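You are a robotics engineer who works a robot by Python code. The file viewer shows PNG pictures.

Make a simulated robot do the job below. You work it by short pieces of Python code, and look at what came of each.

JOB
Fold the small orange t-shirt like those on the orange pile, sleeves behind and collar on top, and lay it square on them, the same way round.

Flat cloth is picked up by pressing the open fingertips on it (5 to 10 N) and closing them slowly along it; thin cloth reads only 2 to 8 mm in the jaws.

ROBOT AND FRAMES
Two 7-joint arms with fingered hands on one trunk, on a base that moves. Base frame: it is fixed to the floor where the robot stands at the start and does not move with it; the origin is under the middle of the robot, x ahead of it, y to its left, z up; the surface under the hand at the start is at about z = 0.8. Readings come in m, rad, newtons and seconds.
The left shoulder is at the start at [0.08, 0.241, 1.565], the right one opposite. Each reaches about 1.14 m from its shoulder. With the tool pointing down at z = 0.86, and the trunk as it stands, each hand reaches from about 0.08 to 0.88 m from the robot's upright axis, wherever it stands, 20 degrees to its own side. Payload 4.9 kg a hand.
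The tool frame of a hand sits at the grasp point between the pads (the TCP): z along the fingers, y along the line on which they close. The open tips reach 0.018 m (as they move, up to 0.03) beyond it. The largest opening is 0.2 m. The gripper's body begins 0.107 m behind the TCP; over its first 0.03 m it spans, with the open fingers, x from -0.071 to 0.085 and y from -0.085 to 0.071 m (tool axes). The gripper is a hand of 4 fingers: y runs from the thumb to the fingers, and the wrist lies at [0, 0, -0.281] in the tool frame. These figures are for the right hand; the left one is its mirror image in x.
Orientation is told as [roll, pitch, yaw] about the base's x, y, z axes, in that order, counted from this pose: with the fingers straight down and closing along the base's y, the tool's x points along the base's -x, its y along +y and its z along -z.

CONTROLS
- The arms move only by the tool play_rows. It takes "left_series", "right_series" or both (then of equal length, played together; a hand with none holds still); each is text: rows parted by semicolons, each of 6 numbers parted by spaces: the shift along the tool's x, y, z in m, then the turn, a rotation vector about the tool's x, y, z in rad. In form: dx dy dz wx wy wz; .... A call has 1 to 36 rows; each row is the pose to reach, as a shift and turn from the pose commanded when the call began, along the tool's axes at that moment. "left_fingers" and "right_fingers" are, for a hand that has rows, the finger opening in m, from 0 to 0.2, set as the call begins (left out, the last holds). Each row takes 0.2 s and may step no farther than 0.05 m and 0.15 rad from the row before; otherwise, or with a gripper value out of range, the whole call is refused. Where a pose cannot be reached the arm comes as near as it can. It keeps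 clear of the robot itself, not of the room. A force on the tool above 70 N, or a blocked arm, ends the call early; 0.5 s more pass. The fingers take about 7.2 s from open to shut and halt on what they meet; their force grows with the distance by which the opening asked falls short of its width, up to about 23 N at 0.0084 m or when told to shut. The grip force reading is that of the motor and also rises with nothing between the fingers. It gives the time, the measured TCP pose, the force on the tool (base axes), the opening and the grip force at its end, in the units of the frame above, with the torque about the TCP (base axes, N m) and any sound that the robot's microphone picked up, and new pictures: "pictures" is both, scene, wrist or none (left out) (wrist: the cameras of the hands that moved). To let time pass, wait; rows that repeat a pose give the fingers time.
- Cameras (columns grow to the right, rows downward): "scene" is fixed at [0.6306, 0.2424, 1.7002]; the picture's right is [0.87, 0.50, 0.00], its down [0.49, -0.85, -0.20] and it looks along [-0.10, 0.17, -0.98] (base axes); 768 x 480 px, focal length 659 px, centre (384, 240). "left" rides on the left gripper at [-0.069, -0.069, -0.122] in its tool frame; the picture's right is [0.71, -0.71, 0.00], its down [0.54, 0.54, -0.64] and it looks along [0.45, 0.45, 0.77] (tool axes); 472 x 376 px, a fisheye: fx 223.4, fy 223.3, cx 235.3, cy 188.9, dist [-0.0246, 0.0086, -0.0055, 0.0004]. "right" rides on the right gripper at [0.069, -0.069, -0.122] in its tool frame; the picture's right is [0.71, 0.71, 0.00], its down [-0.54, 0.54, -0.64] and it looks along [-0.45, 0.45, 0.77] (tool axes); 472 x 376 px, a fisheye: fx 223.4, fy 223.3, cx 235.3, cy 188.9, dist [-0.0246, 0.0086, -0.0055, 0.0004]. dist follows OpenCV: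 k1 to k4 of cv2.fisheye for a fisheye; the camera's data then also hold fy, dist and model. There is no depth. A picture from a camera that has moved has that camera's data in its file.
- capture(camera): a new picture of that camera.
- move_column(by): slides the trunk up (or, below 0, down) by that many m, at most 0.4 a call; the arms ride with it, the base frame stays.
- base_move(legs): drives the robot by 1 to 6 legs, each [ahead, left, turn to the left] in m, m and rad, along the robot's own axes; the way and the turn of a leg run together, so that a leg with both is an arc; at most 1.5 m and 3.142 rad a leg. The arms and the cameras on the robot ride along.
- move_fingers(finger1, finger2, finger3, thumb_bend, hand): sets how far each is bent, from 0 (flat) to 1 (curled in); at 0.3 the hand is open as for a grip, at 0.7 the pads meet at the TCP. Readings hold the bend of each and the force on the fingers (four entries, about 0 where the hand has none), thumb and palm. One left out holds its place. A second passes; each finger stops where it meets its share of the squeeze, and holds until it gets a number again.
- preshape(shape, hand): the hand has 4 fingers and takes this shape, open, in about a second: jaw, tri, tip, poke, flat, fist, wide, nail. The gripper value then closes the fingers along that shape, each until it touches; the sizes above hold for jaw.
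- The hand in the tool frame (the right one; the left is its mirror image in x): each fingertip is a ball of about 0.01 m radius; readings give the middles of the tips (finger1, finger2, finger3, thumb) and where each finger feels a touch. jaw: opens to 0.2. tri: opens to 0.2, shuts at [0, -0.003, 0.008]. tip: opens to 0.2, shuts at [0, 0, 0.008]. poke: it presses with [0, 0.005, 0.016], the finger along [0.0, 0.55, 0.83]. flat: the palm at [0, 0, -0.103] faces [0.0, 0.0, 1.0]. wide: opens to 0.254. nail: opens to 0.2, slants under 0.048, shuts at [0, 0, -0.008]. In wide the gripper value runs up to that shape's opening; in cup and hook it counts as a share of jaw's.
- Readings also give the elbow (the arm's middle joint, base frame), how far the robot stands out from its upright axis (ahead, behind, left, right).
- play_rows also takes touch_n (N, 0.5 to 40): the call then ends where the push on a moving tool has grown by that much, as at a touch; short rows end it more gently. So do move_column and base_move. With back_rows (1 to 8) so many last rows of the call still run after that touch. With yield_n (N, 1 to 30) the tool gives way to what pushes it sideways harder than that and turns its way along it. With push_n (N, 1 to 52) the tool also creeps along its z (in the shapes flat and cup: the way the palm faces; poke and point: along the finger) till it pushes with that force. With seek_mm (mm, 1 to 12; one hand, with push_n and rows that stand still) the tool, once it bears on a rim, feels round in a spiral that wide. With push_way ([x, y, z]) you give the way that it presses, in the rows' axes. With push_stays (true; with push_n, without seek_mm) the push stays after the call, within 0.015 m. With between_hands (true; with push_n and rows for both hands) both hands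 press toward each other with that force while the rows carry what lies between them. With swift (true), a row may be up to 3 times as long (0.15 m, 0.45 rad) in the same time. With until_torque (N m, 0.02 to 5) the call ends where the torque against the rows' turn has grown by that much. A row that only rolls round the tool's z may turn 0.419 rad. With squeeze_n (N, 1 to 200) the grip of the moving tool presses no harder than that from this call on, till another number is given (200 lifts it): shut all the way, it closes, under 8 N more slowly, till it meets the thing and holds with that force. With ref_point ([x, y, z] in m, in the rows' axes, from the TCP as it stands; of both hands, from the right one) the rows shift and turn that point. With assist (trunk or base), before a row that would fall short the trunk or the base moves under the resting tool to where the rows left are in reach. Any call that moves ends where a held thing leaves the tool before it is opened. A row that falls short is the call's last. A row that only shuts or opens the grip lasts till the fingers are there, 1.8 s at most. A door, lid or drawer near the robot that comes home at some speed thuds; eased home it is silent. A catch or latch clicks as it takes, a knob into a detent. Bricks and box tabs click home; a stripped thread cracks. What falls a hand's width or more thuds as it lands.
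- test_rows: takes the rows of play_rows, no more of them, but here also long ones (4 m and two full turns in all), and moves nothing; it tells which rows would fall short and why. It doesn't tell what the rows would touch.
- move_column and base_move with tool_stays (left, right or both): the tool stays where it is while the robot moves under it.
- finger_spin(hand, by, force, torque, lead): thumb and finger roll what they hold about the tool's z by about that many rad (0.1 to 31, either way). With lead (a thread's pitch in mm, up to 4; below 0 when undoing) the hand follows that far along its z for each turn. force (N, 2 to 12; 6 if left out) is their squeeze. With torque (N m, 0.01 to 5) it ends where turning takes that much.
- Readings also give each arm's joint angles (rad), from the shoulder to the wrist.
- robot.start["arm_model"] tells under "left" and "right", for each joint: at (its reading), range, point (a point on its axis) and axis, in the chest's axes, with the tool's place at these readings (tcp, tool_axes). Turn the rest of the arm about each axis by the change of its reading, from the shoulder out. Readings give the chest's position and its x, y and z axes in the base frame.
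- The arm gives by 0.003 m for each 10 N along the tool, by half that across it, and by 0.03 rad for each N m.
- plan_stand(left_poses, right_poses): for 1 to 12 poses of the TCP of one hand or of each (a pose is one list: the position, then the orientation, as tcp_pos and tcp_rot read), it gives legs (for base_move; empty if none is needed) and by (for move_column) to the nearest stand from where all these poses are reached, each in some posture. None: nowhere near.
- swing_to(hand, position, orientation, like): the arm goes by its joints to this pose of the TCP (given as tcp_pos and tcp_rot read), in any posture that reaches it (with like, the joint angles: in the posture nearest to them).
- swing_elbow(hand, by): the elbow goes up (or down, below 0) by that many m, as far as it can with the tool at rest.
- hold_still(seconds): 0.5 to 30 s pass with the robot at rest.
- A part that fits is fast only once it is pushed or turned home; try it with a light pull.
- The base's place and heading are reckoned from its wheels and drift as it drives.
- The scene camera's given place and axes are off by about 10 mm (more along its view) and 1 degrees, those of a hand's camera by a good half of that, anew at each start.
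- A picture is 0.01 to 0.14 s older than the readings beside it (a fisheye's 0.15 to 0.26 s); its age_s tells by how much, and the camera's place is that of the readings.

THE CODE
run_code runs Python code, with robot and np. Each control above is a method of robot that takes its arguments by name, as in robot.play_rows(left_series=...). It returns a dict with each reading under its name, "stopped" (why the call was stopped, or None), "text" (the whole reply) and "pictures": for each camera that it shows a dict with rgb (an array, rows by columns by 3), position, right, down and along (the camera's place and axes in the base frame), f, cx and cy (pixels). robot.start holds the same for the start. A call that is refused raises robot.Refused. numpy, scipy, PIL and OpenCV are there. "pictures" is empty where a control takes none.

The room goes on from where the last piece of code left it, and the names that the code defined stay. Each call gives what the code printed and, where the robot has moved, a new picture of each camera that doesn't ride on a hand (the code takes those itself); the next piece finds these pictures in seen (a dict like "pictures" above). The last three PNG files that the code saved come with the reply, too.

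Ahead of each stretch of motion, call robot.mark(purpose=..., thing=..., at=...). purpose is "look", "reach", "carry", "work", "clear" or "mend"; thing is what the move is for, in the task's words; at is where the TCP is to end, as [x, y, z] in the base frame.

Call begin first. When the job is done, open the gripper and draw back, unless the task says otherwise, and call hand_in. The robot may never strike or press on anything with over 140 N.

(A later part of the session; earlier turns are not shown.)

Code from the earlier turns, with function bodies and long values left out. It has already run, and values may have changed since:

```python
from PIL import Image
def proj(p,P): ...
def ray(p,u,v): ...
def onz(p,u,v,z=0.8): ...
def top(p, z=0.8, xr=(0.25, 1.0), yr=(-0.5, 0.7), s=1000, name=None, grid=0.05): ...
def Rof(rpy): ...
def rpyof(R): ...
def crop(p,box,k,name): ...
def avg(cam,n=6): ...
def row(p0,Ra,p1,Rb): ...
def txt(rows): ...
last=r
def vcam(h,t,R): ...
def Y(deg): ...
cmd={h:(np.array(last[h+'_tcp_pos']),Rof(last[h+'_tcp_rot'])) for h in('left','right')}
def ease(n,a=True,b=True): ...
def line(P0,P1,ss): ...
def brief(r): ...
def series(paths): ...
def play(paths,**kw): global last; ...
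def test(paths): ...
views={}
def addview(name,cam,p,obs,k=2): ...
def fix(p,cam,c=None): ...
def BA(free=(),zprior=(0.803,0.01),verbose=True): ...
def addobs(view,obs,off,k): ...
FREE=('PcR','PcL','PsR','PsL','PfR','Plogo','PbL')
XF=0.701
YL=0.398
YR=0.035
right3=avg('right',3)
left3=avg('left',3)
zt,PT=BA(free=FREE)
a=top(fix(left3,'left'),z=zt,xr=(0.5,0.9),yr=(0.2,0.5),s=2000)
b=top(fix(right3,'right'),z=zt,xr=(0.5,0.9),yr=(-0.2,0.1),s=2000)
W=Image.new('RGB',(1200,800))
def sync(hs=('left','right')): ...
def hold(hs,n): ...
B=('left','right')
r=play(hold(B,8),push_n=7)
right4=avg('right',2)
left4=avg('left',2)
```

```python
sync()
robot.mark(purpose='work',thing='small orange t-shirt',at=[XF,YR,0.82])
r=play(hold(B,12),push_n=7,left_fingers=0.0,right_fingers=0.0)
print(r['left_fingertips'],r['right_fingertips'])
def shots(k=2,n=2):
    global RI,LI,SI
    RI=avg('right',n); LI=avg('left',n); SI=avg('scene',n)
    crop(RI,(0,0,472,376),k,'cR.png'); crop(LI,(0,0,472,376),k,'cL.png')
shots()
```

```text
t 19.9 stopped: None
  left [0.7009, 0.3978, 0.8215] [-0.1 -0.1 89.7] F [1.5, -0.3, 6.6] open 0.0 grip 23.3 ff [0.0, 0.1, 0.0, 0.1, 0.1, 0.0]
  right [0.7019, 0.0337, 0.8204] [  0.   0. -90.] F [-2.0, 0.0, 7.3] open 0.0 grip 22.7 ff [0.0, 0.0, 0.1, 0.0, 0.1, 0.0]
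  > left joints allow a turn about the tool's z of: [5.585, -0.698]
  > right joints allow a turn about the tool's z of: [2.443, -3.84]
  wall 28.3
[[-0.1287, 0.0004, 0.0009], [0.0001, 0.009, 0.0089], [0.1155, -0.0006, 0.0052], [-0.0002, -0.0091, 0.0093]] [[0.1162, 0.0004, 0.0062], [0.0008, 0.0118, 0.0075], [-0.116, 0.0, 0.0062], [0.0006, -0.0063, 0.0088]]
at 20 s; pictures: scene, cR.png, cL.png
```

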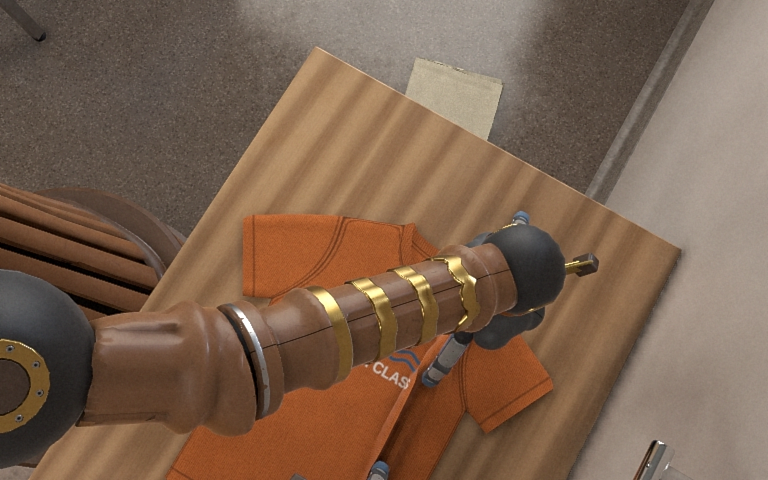

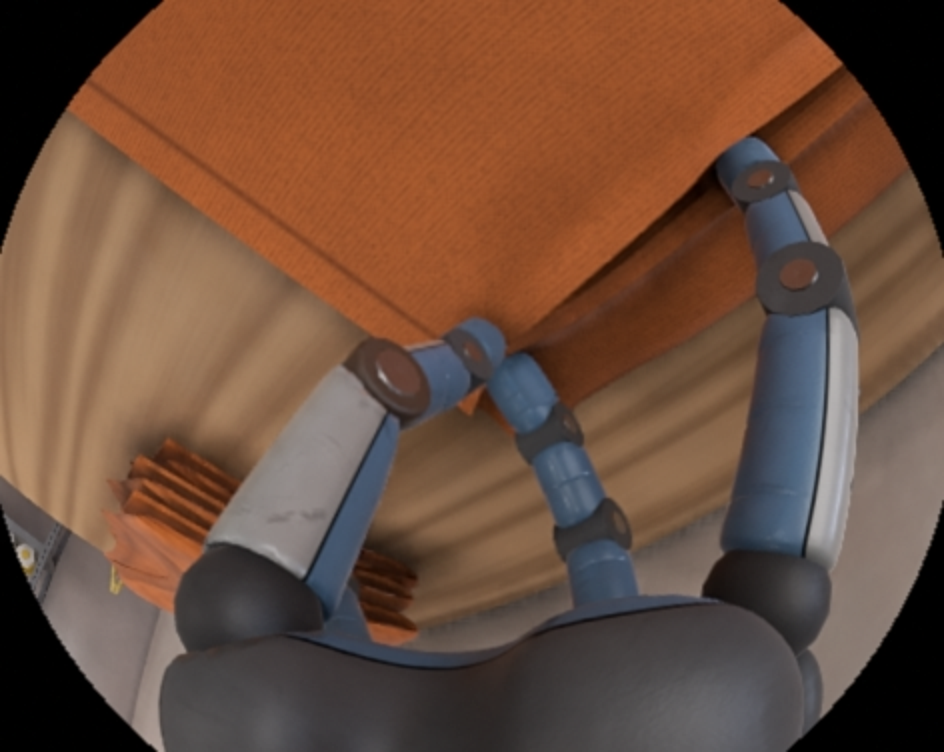

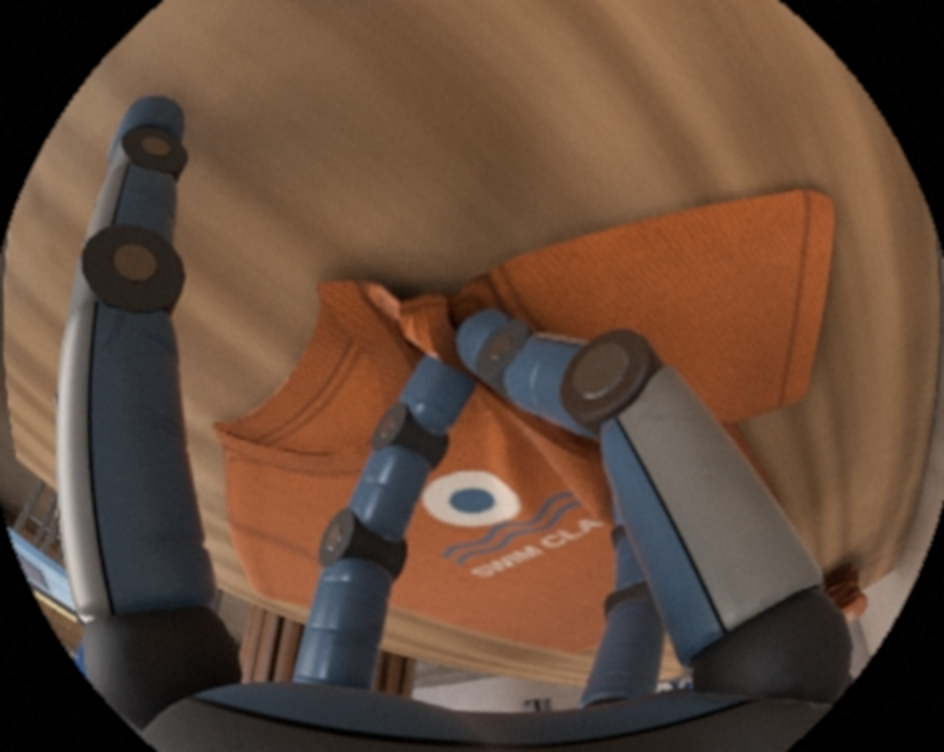

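```python
print(last['text'])
shots(n=5)
crop(RI,(170,110,330,250),6,'cR.png'); crop(LI,(150,110,310,250),6,'cL.png')
top(fix(SI,'scene'),z=0.802,xr=(0.3,0.95),yr=(-0.05,0.6),s=1500,name='ts.png')
```

```text
clock: 19.9
left_tcp_pos: [0.7009, 0.3978, 0.8215]
left_tcp_rot: [-0.002, -0.002, 1.566]
left_ft_force: [1.5, -0.3, 6.6]
left_mean force: [0.56, -1.08, 6.98]
left_wrist_torque: [0.29, 0.29, -0.08]
left_opening: 0.0
left_grasp_force: 23.3
left_shape: tip
left_bend: [0.16, 0.69, 0.26, 0.7]
left_finger forces: [0.0, 0.1, 0.0, 0.1, 0.1, 0.0]
left_fingertips: [[-0.1287, 0.0004, 0.0009], [0.0001, 0.009, 0.0089], [0.1155, -0.0006, 0.0052], [-0.0002, -0.0091, 0.0093]]
left_joint angles: [-0.358, 1.026, 1.899, 1.061, -1.194, -1.049, 2.239]
left_elbow: [0.446, 0.146, 1.3219]
right_tcp_pos: [0.7019, 0.0337, 0.8204]
right_tcp_rot: [0.0, 0.0, -1.571]
right_ft_force: [-2.0, 0.0, 7.3]
right_mean force: [-1.11, 0.0, 6.71]
right_wrist_torque: [0.05, -0.09, 0.02]
right_opening: 0.0
right_grasp_force: 22.7
right_shape: tip
right_bend: [0.26, 0.69, 0.26, 0.7]
right_finger forces: [0.0, 0.0, 0.1, 0.0, 0.1, 0.0]
right_fingertips: [[0.1162, 0.0004, 0.0062], [0.0008, 0.0118, 0.0075], [-0.116, 0.0, 0.0062], [0.0006, -0.0063, 0.0088]]
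right_joint angles: [0.014, 0.717, -1.059, 0.852, 0.632, -1.311, 0.73]
right_elbow: [0.39, -0.209, 1.241]
left joints allow a turn about the tool's z of: [5.585, -0.698]
right joints allow a turn about the tool's z of: [2.443, -3.84]
trunk travel left (down, up): [-0.583, 0.257]
robot x, y, heading: [-0.0004, 0.0001, 0.0]
stands out: [0.79, 0.3, 0.54, 0.32]
chest position: [0.0066, 0.0008, 1.565]
chest axes: [[1.0, 0.0, -0.0042], [0.0, 1.0, -0.0005], [0.0042, 0.0005, 1.0]]
at 20 s; pictures: cR.png, cL.png, ts.png
```

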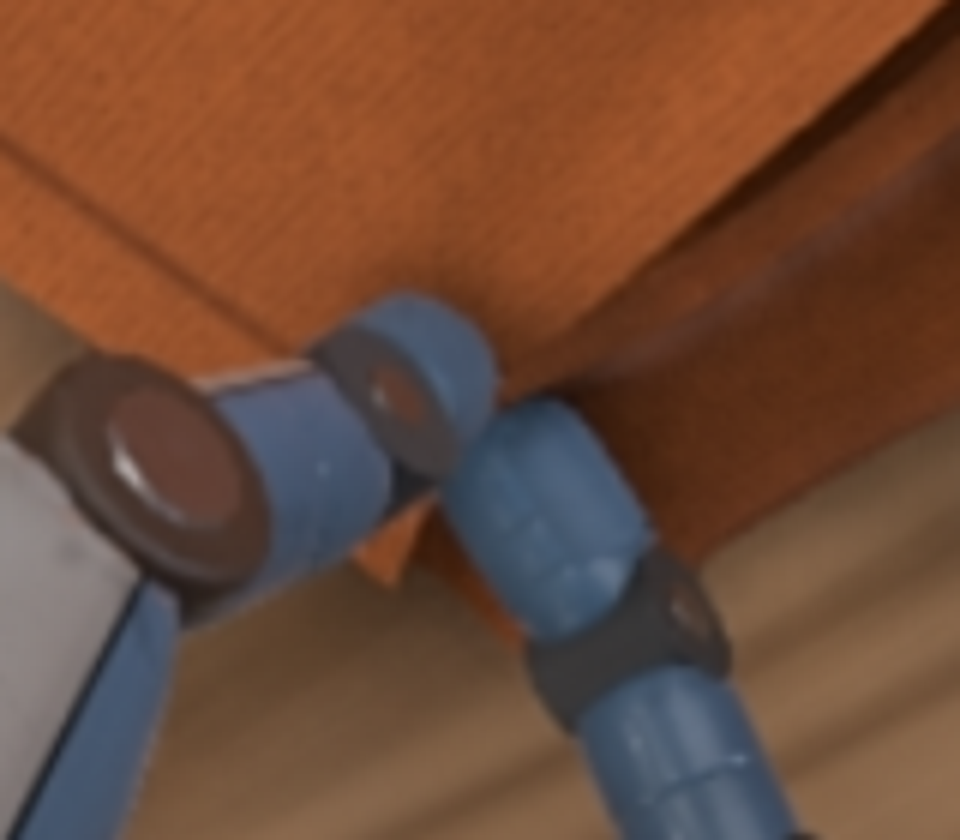

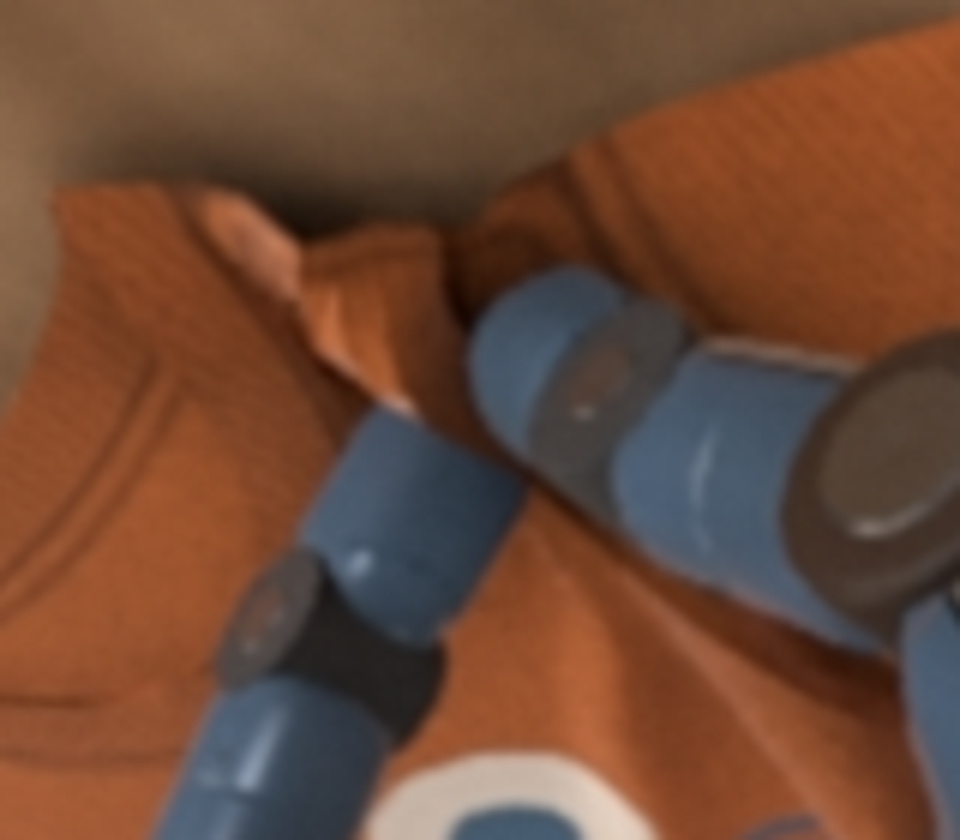

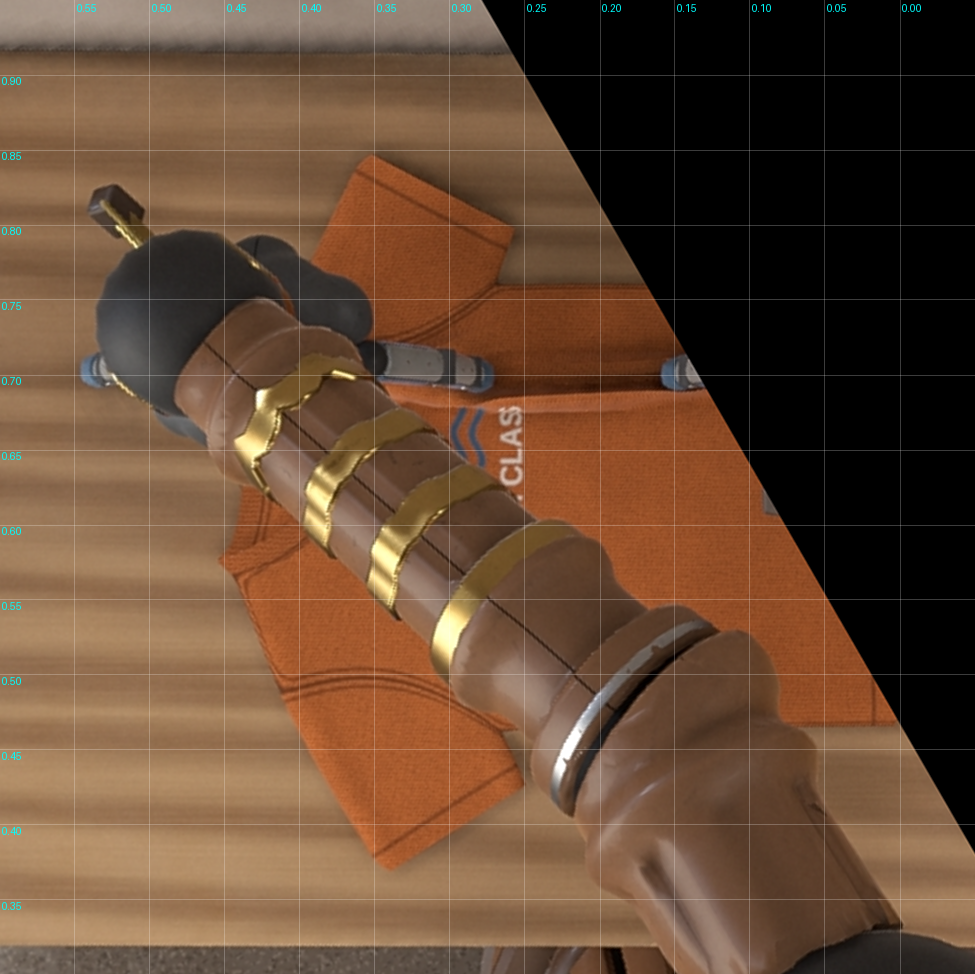

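```python
sync()
robot.mark(purpose='work',thing='small orange t-shirt',at=[0.555,YR,0.975])
def pair(xz,yl,yr,Rl=None,Rr=None):
    return {'left':[(np.array([x,yl,z]),Y(90) if Rl is None else Rl[i]) for i,(x,z) in enumerate(xz)],'right':[(np.array([x,yr,z]),Y(-90) if Rr is None else Rr[i]) for i,(x,z) in enumerate(xz)]}
yl=cmd['left'][0][1]; yr=cmd['right'][0][1]
r=play(pair([(0.701,0.826),(0.699,0.834),(0.694,0.844),(0.687,0.855),(0.681,0.863),(0.678,0.867)],yl,yr))
print(r['left_fingertips'],r['right_fingertips'])
shots()
```

```text
t 21.5 stopped: None
  left [0.6779, 0.3973, 0.8644] [ 0.   0.  90.1] F [0.8, -0.2, -0.2] open 0.0 grip 22.5 ff [0.0, 0.0, 0.0, 0.0, 0.1, 0.0]
  right [0.677, 0.0327, 0.8643] [  0.   0. -90.] F [-0.2, -2.5, -1.0] open 0.0 grip 22.6 ff [0.0, 0.0, 0.1, 0.0, 0.1, 0.0]
  > left joints allow a turn about the tool's z of: [5.585, -0.873]
  > right joints allow a turn about the tool's z of: [2.443, -4.014]
  wall 12.0
[[-0.1287, 0.0004, 0.0009], [0.0001, 0.009, 0.0089], [0.1155, -0.0006, 0.0052], [-0.0002, -0.0091, 0.0093]] [[0.1162, 0.0004, 0.0062], [0.0008, 0.0118, 0.0075], [-0.116, 0.0, 0.0062], [0.0006, -0.0063, 0.0088]]
at 22 s; pictures: scene, cR.png, cL.png
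```

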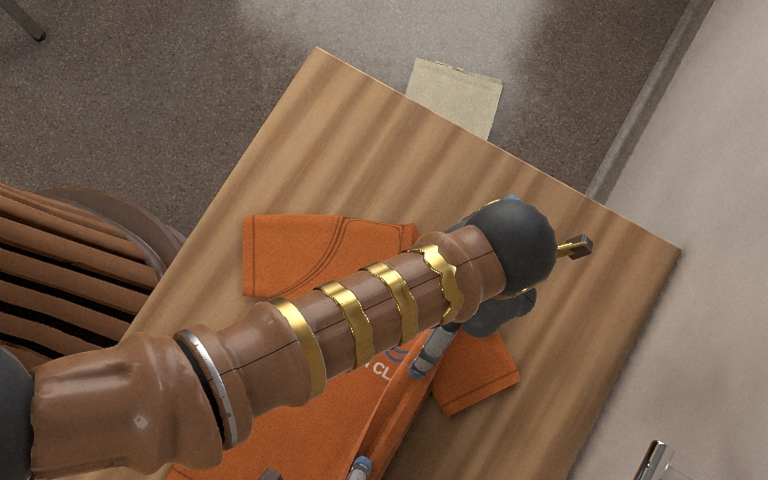

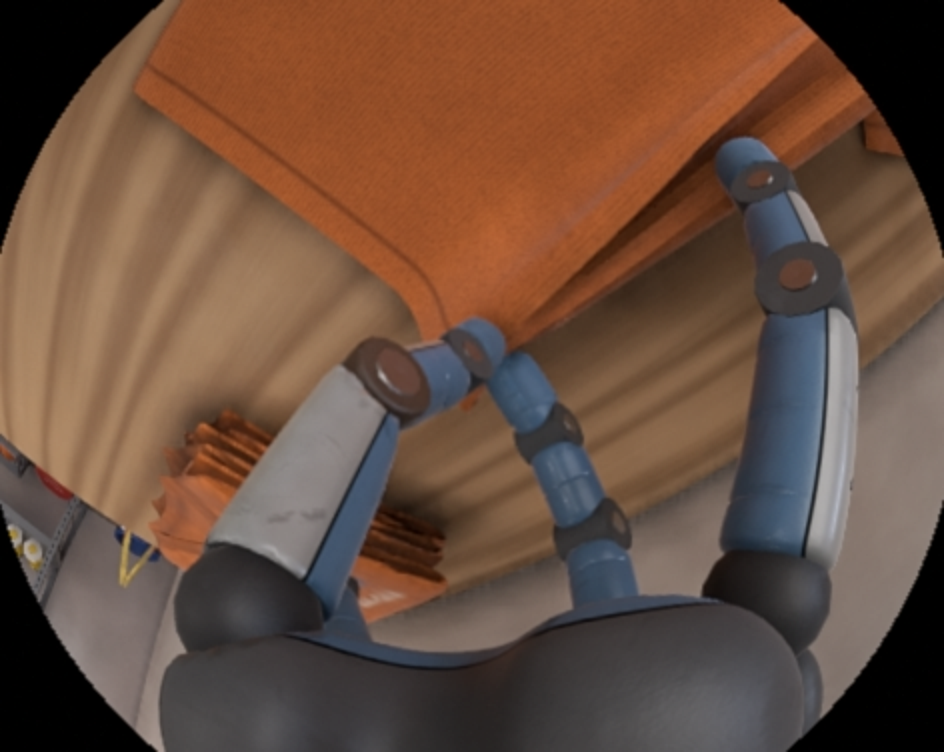

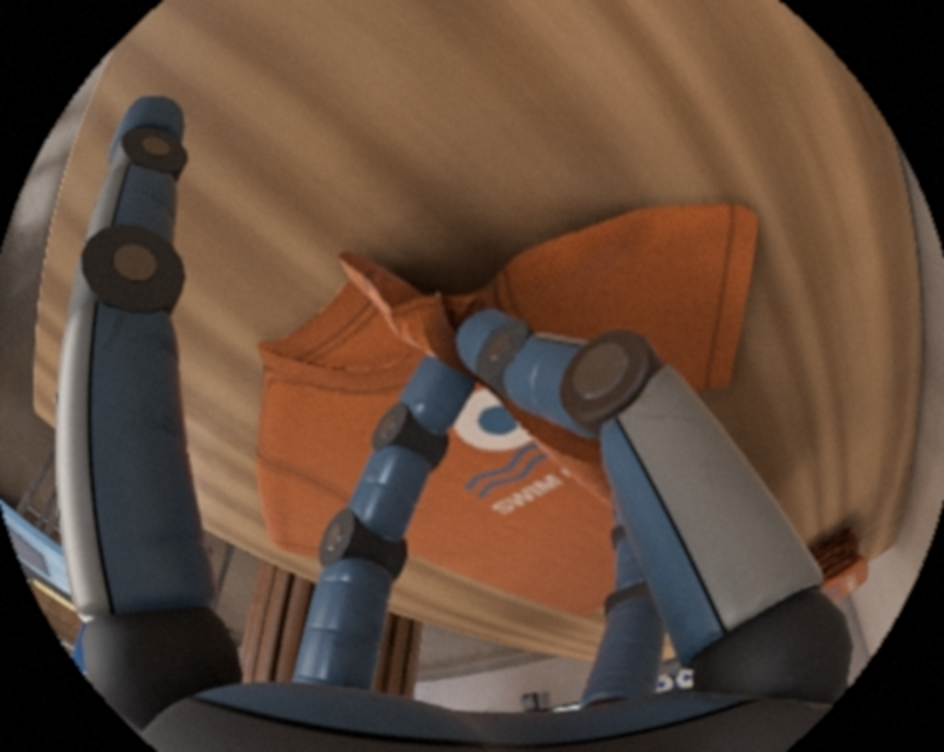

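```python
sync()
yl=cmd['left'][0][1]; yr=cmd['right'][0][1]
s=ease(12)
xz=[(0.6775+(0.575-0.6775)*t,0.8644+(0.985-0.8644)*t) for t in s]
r=play(pair(xz,yl,yr))
shots()
```

```text
t 24.6 stopped: None
  left [0.5751, 0.3977, 0.9855] [ 0.   0.  90.1] F [1.7, -1.8, -0.4] open 0.0 grip 23.1 ff [0.1, 0.1, 0.0, 0.0, 0.1, 0.1]
  right [0.5749, 0.0329, 0.9855] [  0.1   0.  -90. ] F [1.6, 0.3, -1.6] open 0.0 grip 22.7 ff [0.0, 0.0, 0.1, 0.0, 0.0, 0.0]
  > left joints allow a turn about the tool's z of: [5.585, -1.222]
  > right joints allow a turn about the tool's z of: [2.269, -4.538]
  wall 19.3
at 25 s; pictures: scene, cR.png, cL.png
```

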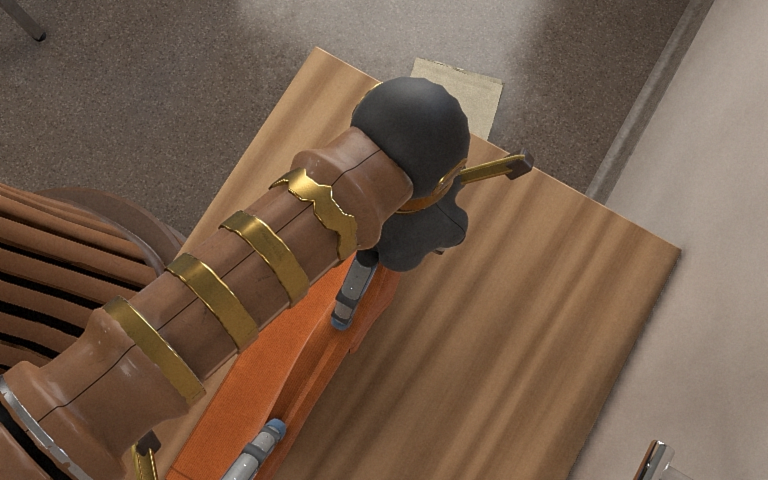

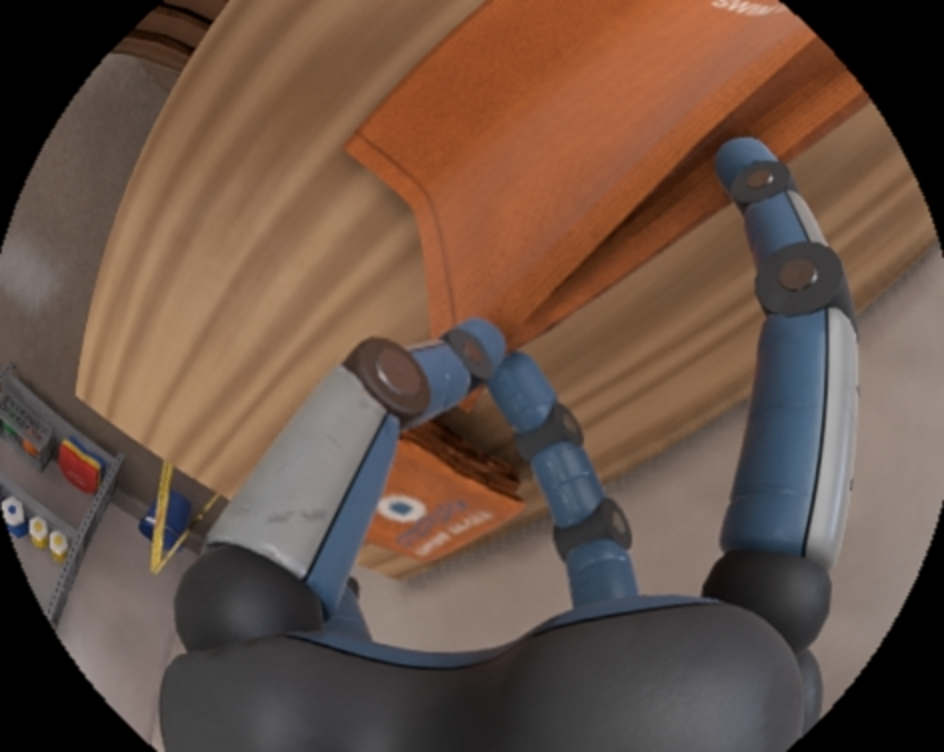

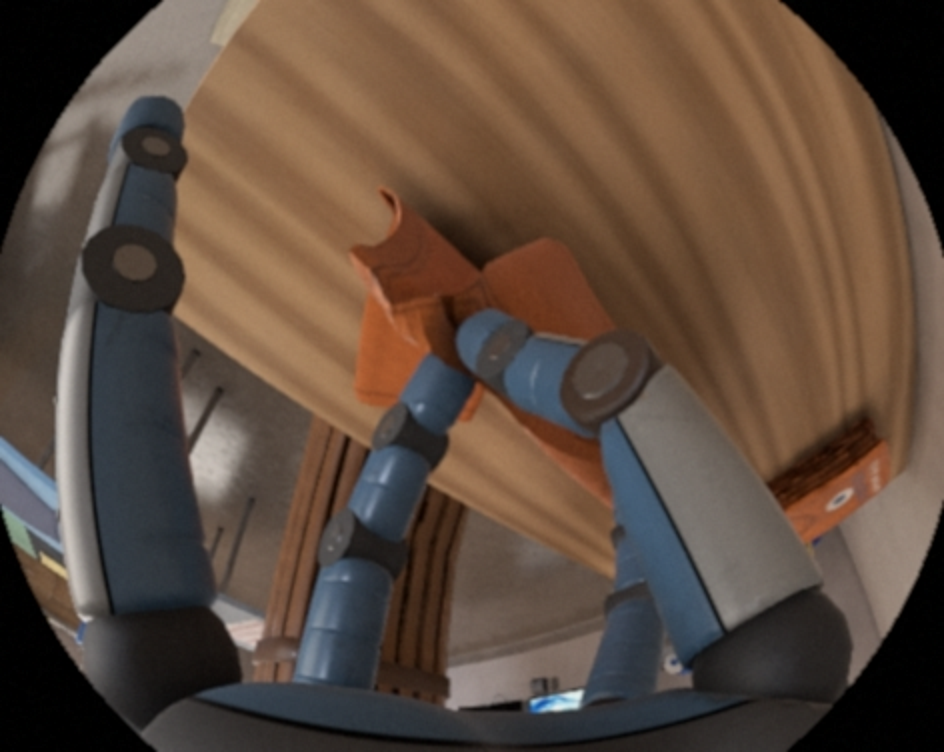

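```python
shots(n=5)
crop(LI,(150,70,330,260),5,'cL.png'); crop(SI,(220,220,460,480),4,'cS.png')
zt,PT=BA(free=FREE,zprior=(0.802,0.001))
```

```text
z 0.8024 0.001 rms 0.56
scene [ 1.3 -0.1 12.1] [ 0.12  1.03 -0.44]
left [ 0.4 -2.3 10.4] [-0.09 -0.02 -0.24]
right [-8.  -2.5 -4.9] [ 0.27 -0.08  0.14]
PbL [ 0.6024 -0.1415  0.8306] [0.0035 0.002  0.013 ]
PcL [ 0.5948 -0.1844  0.8522] [0.002  0.0018 0.0034]
PcR [ 0.6047 -0.2848  0.8472] [0.0042 0.0085 0.0139]
PfR [ 0.8238 -0.3053  0.8487] [0.0185 0.0124 0.0175]
Plogo [ 0.7359 -0.2381  0.83  ] [0.0685 0.0505 0.1   ]
PsL [ 0.6258 -0.1463  0.8361] [0.0044 0.0022 0.013 ]
PsR [ 0.6299 -0.3165  0.8579] [0.0056 0.0105 0.0141]
colF [0.6622 0.4555 0.8032] [0.0012 0.0011 0.0017]
colN [0.5537 0.456  0.802 ] [0.0014 0.0012 0.0016]
cufFB [0.8121 0.2527 0.8036] [0.0018 0.0016 0.0017]
cufFT [0.8685 0.3424 0.8026] [0.0017 0.0016 0.0016]
cufNB [0.4036 0.2545 0.8026] [0.0021 0.0019 0.0017]
cufNT [0.3474 0.3455 0.802 ] [0.002  0.0019 0.0017]
hemF [0.7741 0.0079 0.8016] [0.0025 0.0018 0.0017]
hemN [0.4423 0.0081 0.8024] [0.0022 0.0017 0.0017]
logo [0.6081 0.3283 0.8028] [0.0013 0.0013 0.0015]
pitF [0.7749 0.2649 0.8023] [0.0017 0.0016 0.0016]
pitN [0.439  0.2676 0.8025] [0.0019 0.0018 0.0018]
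tFL [0.9148 0.6084 0.7992] [0.0023 0.0023 0.0018]
tNL [0.3245 0.6119 0.7993] [0.0023 0.0023 0.0018]
s0 {}
l1 {}
l2 {'cufFB': [-0.4, -1.6]}
r1 {}
r2 {}
l3 {'cufFT': [-1.4, 0.7], 'hemN': [1.7, 0.2]}
r3 {}
at 25 s; pictures: cR.png, cL.png, cS.png
```

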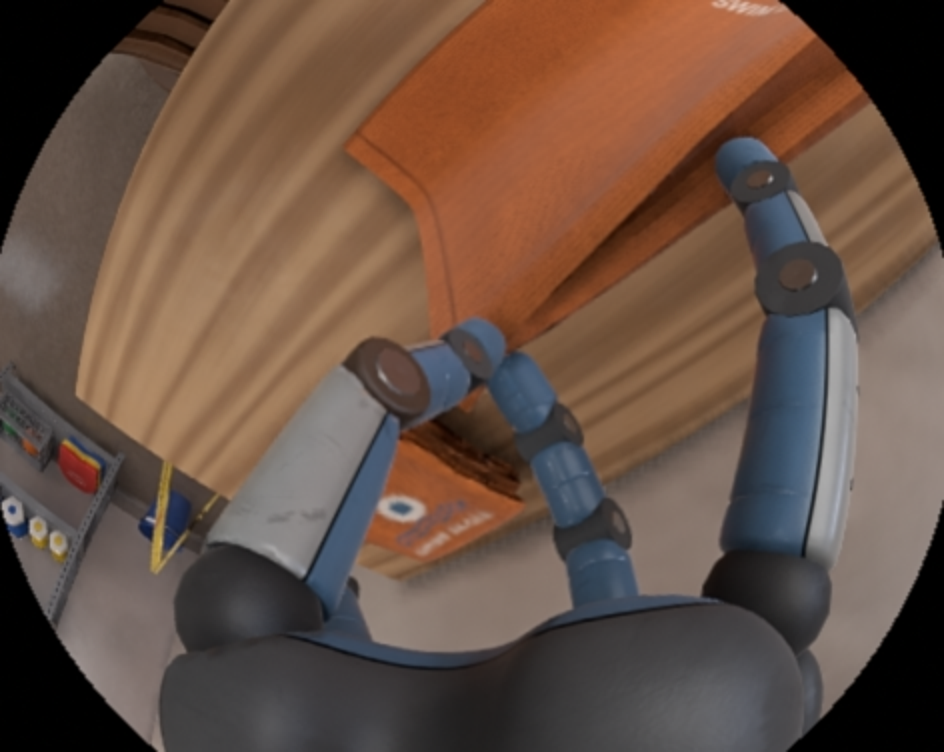

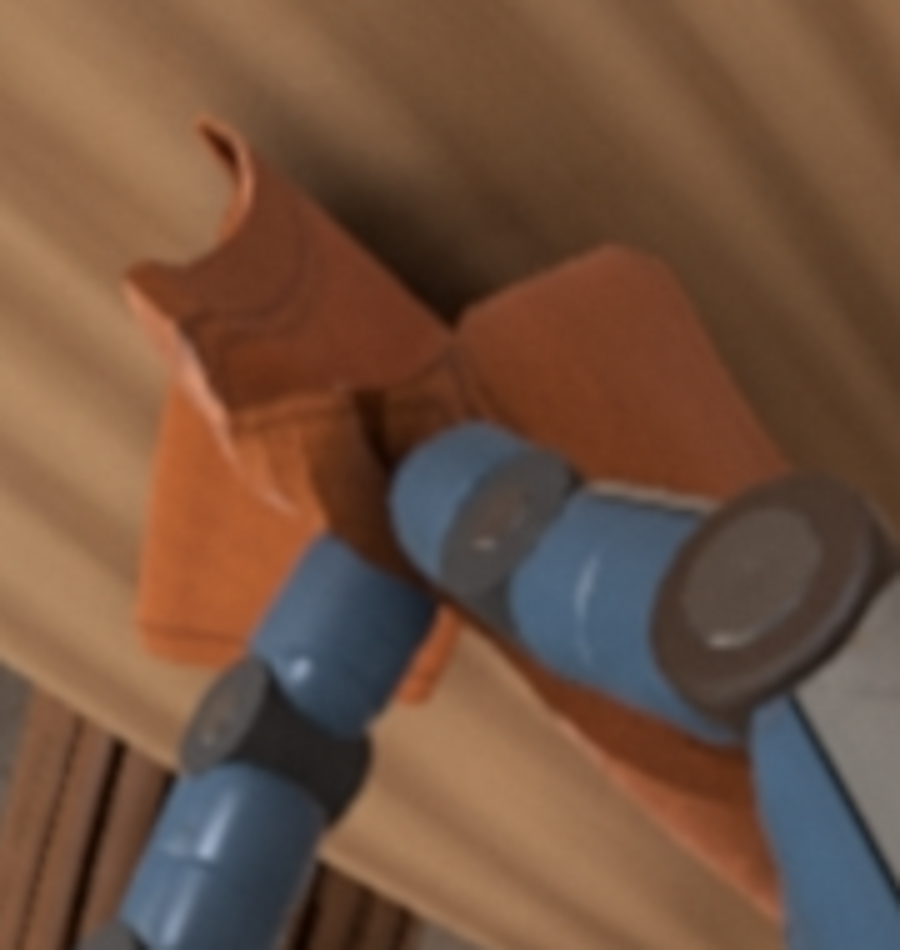

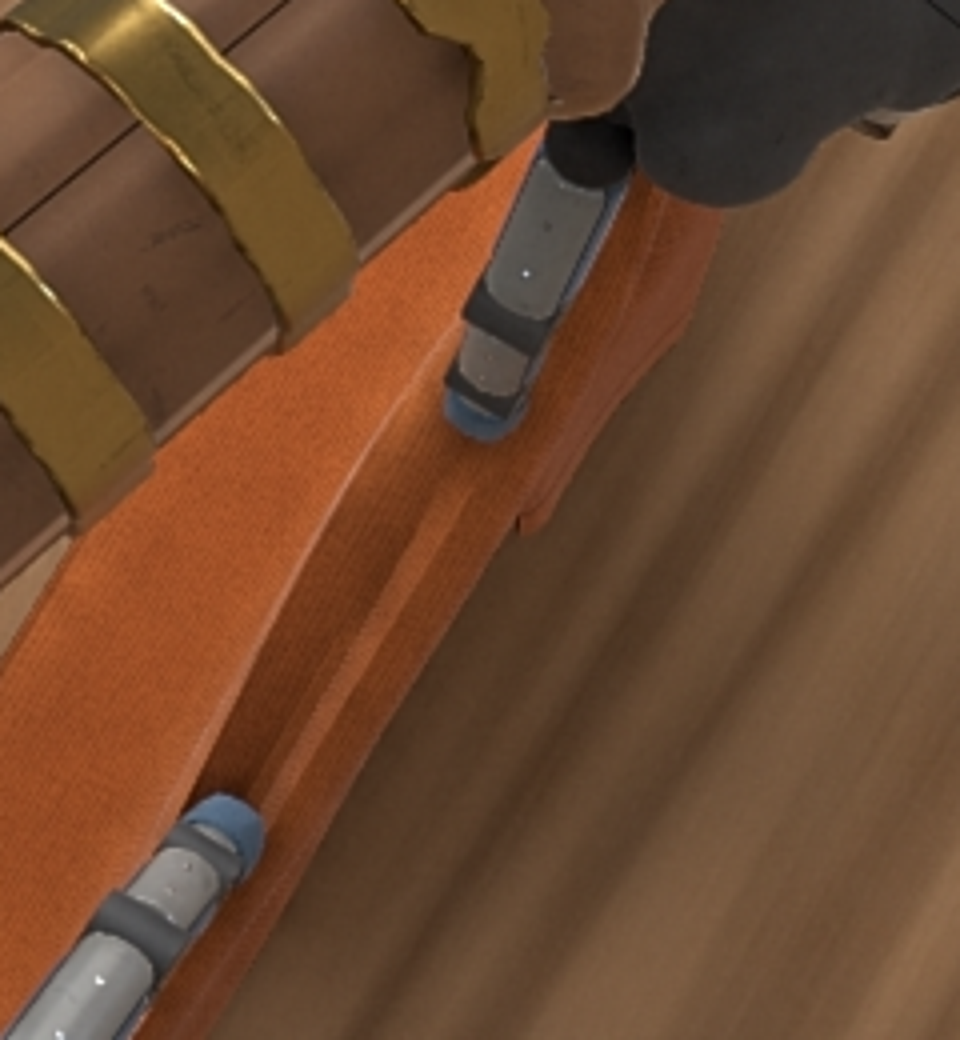

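```python
def tri(*obs):
    A=np.zeros((3,3)); b=np.zeros(3)
    for p,u,v in obs:
        d=ray(p,u,v); M=np.eye(3)-np.outer(d,d); A+=M; b+=M@p['position']
    X=np.linalg.solve(A,b)
    return X.round(4),[float(np.linalg.norm(np.cross(ray(p,u,v),X-p['position'])).round(4)) for p,u,v in obs]
qL=fix(LI,'left'); qS=fix(SI,'scene'); qR=fix(RI,'right')
for uv in [(272,119),(283,123),(306,163),(241,135),(190,94)]:
    print(uv,[onz(qL,*uv,z=z).round(3).tolist() for z in(0.802,0.83,0.86,0.89)])
for uv in [(400,272),(392,302),(351,353)]:
    print('S',uv,[onz(qS,*uv,z=z).round(3).tolist() for z in(0.802,0.83,0.86,0.89)])
print(tri((qL,283,123),(qS,392,302)))
print(onz(qR,345/2,148/2,0.802),onz(qL,178,197,0.802))
```

```text
(272, 119) [[0.594, 0.342, 0.802], [0.599, 0.354, 0.83], [0.603, 0.366, 0.86], [0.608, 0.378, 0.89]]
(283, 123) [[0.602, 0.327, 0.802], [0.606, 0.339, 0.83], [0.61, 0.353, 0.86], [0.614, 0.367, 0.89]]
(306, 163) [[0.587, 0.245, 0.802], [0.592, 0.265, 0.83], [0.598, 0.287, 0.86], [0.603, 0.31, 0.89]]
(241, 135) [[0.544, 0.354, 0.802], [0.553, 0.364, 0.83], [0.563, 0.375, 0.86], [0.573, 0.386, 0.89]]
(190, 94) [[0.54, 0.449, 0.802], [0.55, 0.451, 0.83], [0.56, 0.452, 0.86], [0.57, 0.453, 0.89]]
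S (400, 272) [[0.595, 0.384, 0.802], [0.596, 0.379, 0.83], [0.597, 0.375, 0.86], [0.598, 0.37, 0.89]]
S (392, 302) [[0.606, 0.343, 0.802], [0.607, 0.34, 0.83], [0.607, 0.336, 0.86], [0.608, 0.333, 0.89]]
S (351, 353) [[0.593, 0.257, 0.802], [0.594, 0.256, 0.83], [0.595, 0.256, 0.86], [0.597, 0.256, 0.89]]
(array([0.6062, 0.3397, 0.8307]), [0.0004, 0.0004])
[0.47104948 0.0030174  0.802     ] [0.37711248 0.34633729 0.802     ]
at 25 s; pictures: none, as the robot has not moved
```

```python
from scipy.interpolate import CubicSpline, PchipInterpolator
def spline(pts,n,a=True,b=True,ss=None):
    pts=np.array(pts,float); d=np.r_[0,np.cumsum(np.linalg.norm(np.diff(pts,axis=0),axis=1))]
    cs=CubicSpline(d,pts,bc_type='natural'); tt=np.linspace(0,d[-1],400); q=cs(tt)
    L=np.r_[0,np.cumsum(np.linalg.norm(np.diff(q,axis=0),axis=1))]
    if ss is None:
        u=np.arange(1,n+1)/n; w=np.ones(n); k=max(2,n//5)
        if a: w[:k]*=np.linspace(0.3,1,k+1)[:-1]
        if b: w[-k:]*=np.linspace(1,0.25,k+1)[1:]
        ss=np.cumsum(w)/w.sum()
    return cs(np.interp(ss*L[-1],L,tt))
xz=spline([(0.575,0.985),(0.558,0.971),(0.556,0.958),(0.575,0.950),(0.61,0.937),(0.65,0.908),(0.69,0.868),(0.715,0.845),(0.733,0.836)],24)
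print(xz.round(3).tolist())
P=pair(xz,yl,yr)
t=test(P)
if 'every row is in reach' in t['text']:
    robot.mark(purpose='work',thing='small orange t-shirt',at=[0.733,yr,0.836])
    r=play(P); shots()
```

```text
[[0.572, 0.983], [0.567, 0.98], [0.561, 0.975], [0.556, 0.966], [0.559, 0.954], [0.571, 0.951], [0.583, 0.948], [0.595, 0.944], [0.606, 0.939], [0.617, 0.933], [0.628, 0.926], [0.638, 0.918], [0.647, 0.91], [0.657, 0.902], [0.666, 0.893], [0.675, 0.884], [0.683, 0.875], [0.692, 0.866], [0.7, 0.857], [0.71, 0.849], [0.718, 0.843], [0.725, 0.84], [0.73, 0.837], [0.733, 0.836]]
every row is in reach
left fingertips at the last pose, as now bent (base frame): [[0.733, 0.527, 0.835], [0.723, 0.398, 0.827], [0.733, 0.282, 0.83], [0.742, 0.398, 0.827]]
right fingertips at the last pose, as now bent (base frame): [[0.733, 0.149, 0.83], [0.745, 0.034, 0.828], [0.733, -0.083, 0.83], [0.727, 0.033, 0.827]]
t 30.7 stopped: None
  left [0.7327, 0.3986, 0.8357] [ 0.1  0.  90.2] F [0.7, -1.8, 1.3] open 0.0 grip 23.2 ff [0.0, 0.0, 0.0, 0.0, 0.1, 0.0]
  right [0.7334, 0.0338, 0.8365] [ -0.1  -0.1 -89.9] F [-1.1, -1.9, 2.1] open 0.0 grip 23.2 ff [0.0, 0.0, 0.1, 0.0, 0.0, 0.0]
  > left joints allow a turn about the tool's z of: [5.585, -0.698]
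  > right joints allow a turn about the tool's z of: [2.443, -3.84]
  wall 34.7
at 31 s; pictures: scene, cR.png, cL.png
```

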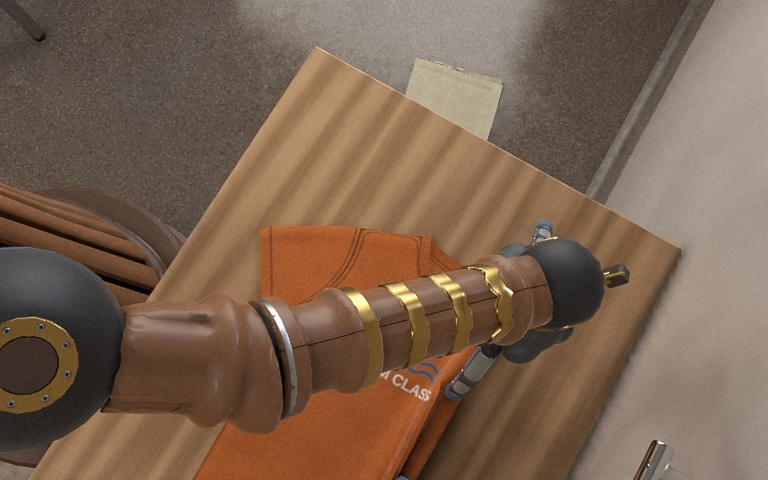

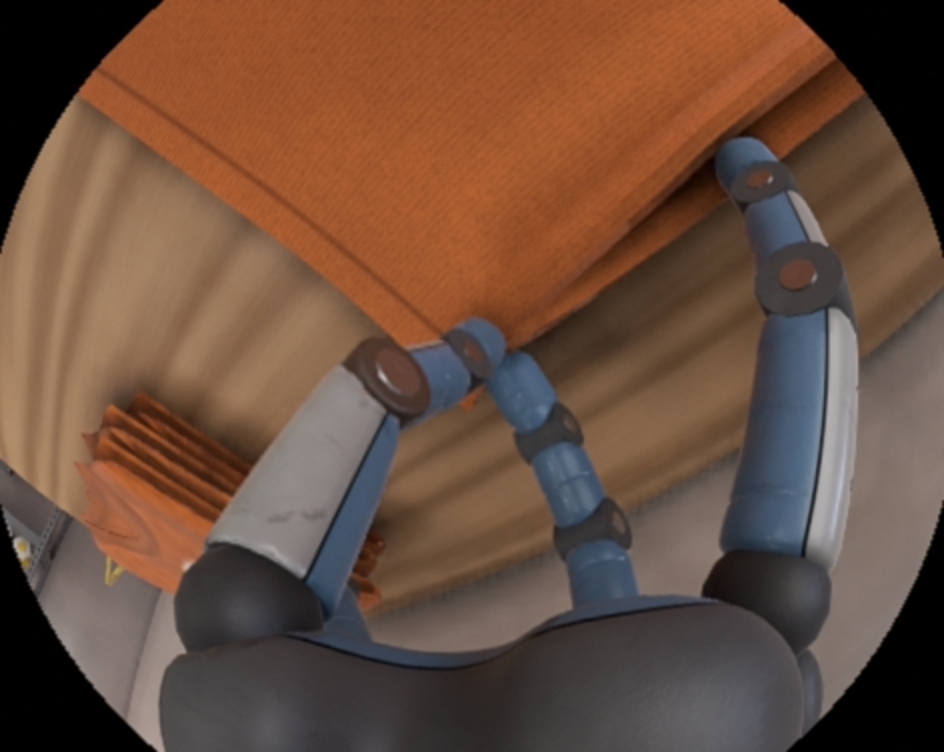

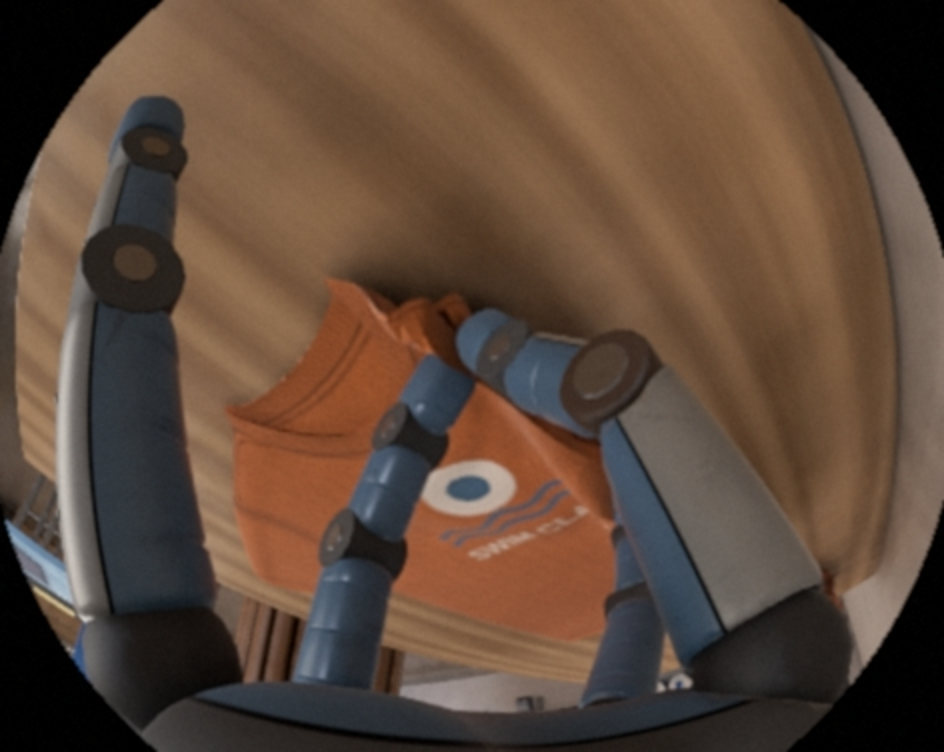

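```python
robot.mark(purpose='clear',thing='small orange t-shirt',at=[0.72,yr,0.90])
xz=[(0.733,0.836)]*2+[(0.735,0.836),(0.738,0.837),(0.740,0.839),(0.741,0.844),(0.741,0.853),(0.739,0.866),(0.735,0.880),(0.729,0.892),(0.723,0.899),(0.72,0.90)]
r=play(pair(xz,yl,yr),left_fingers=0.045,right_fingers=0.045)
print(r['left_fingertips'],r['right_fingertips'])
shots()
```

```text
t 34.2 stopped: None
  left [0.7201, 0.398, 0.9002] [ 0.   0.  90.1] F [0.2, -1.4, -0.6] open 0.0466 grip 0.1 ff [0.1, 0.0, 0.1, 0.0, 0.0, 0.0]
  right [0.7202, 0.0334, 0.9005] [  0.   -0.1 -90. ] F [1.9, -3.1, -0.4] open 0.0448 grip 0.0 ff [0.1, 0.0, 0.1, 0.0, 0.0, 0.0]
  > left joints allow a turn about the tool's z of: [5.585, -0.698]
  > right joints allow a turn about the tool's z of: [2.443, -4.014]
  wall 11.9
[[-0.1461, 0.0003, -0.0134], [0.0001, 0.033, 0.0082], [0.1462, 0.0005, -0.0129], [-0.0002, -0.0333, 0.0082]] [[0.1434, -0.0001, -0.0108], [0.0001, 0.0333, 0.0085], [-0.1463, 0.0007, -0.0136], [-0.0002, -0.0333, 0.0082]]
at 34 s; pictures: scene, cR.png, cL.png
```

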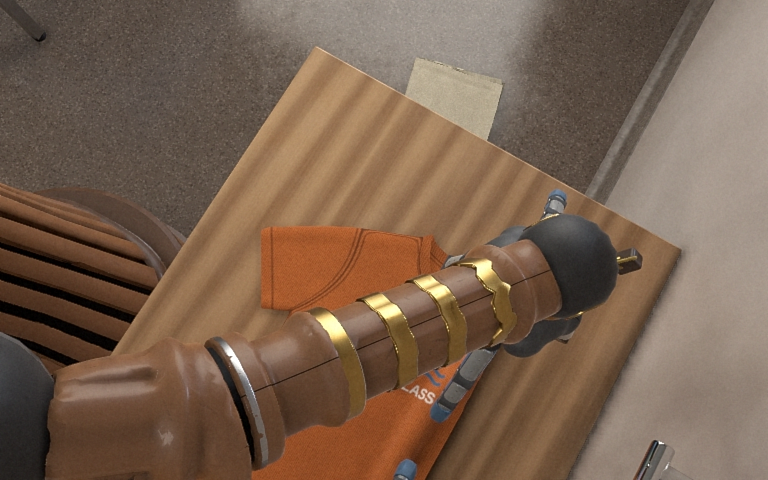

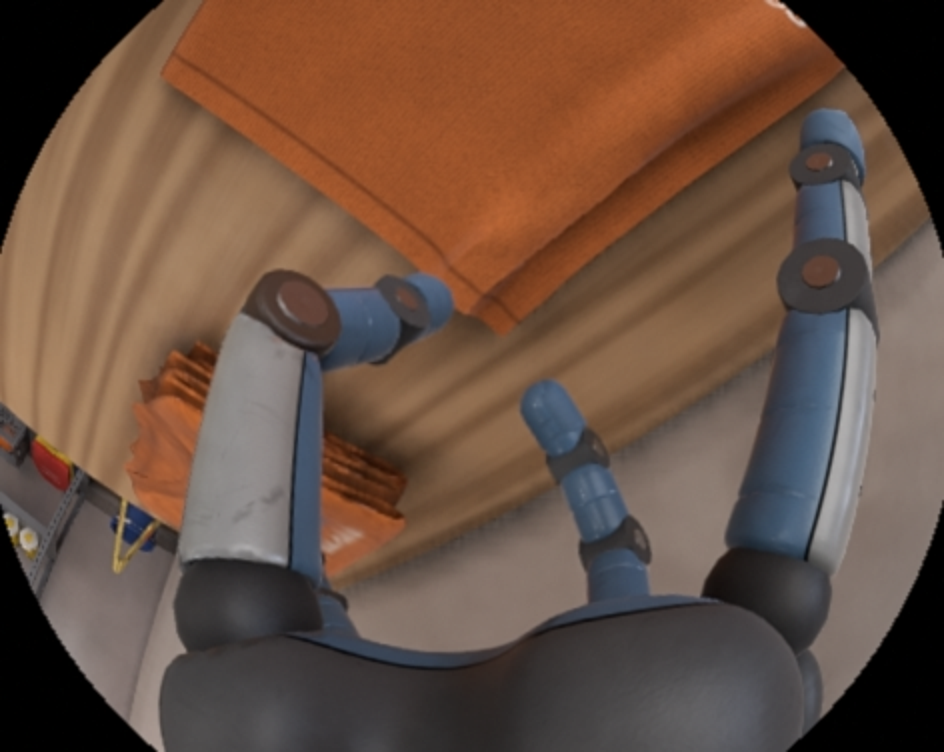

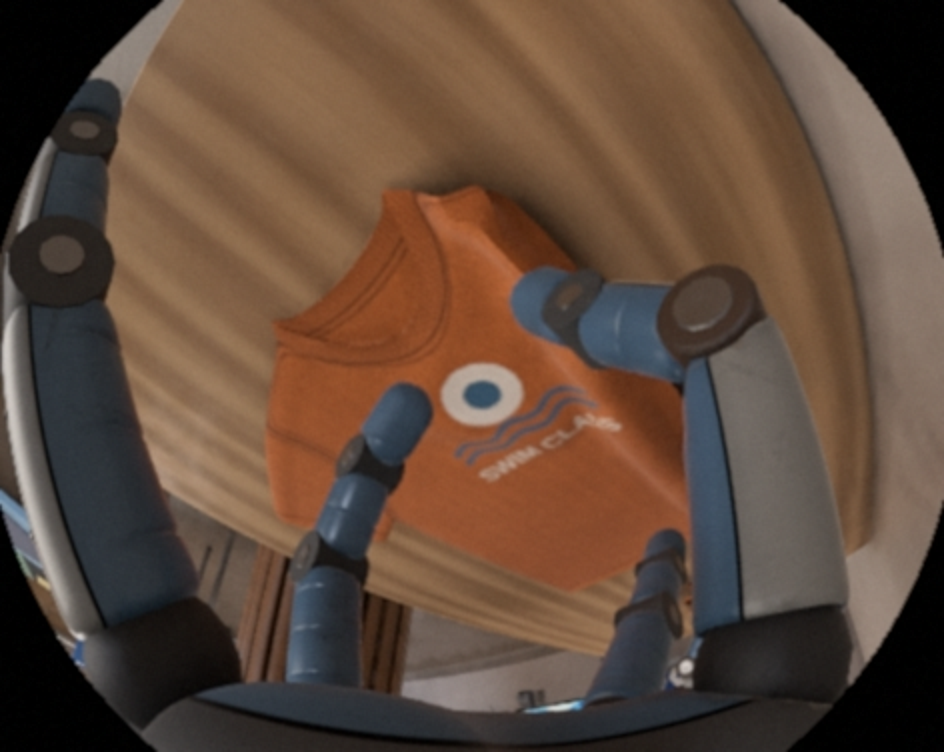

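```python
shots(n=4)
R5,L5,S5=RI,LI,SI
def tops(z=0.806,xr=(0.35,0.85),yr=(-0.05,0.52),s=1600):
    top(fix(SI,'scene'),z=z,xr=xr,yr=yr,s=s,name='ts.png'); top(fix(LI,'left'),z=z,xr=xr,yr=yr,s=s,name='tl.png'); top(fix(RI,'right'),z=z,xr=xr,yr=yr,s=s,name='tr.png')
tops()
```

```text
at 34 s; pictures: ts.png, tl.png, tr.png
```

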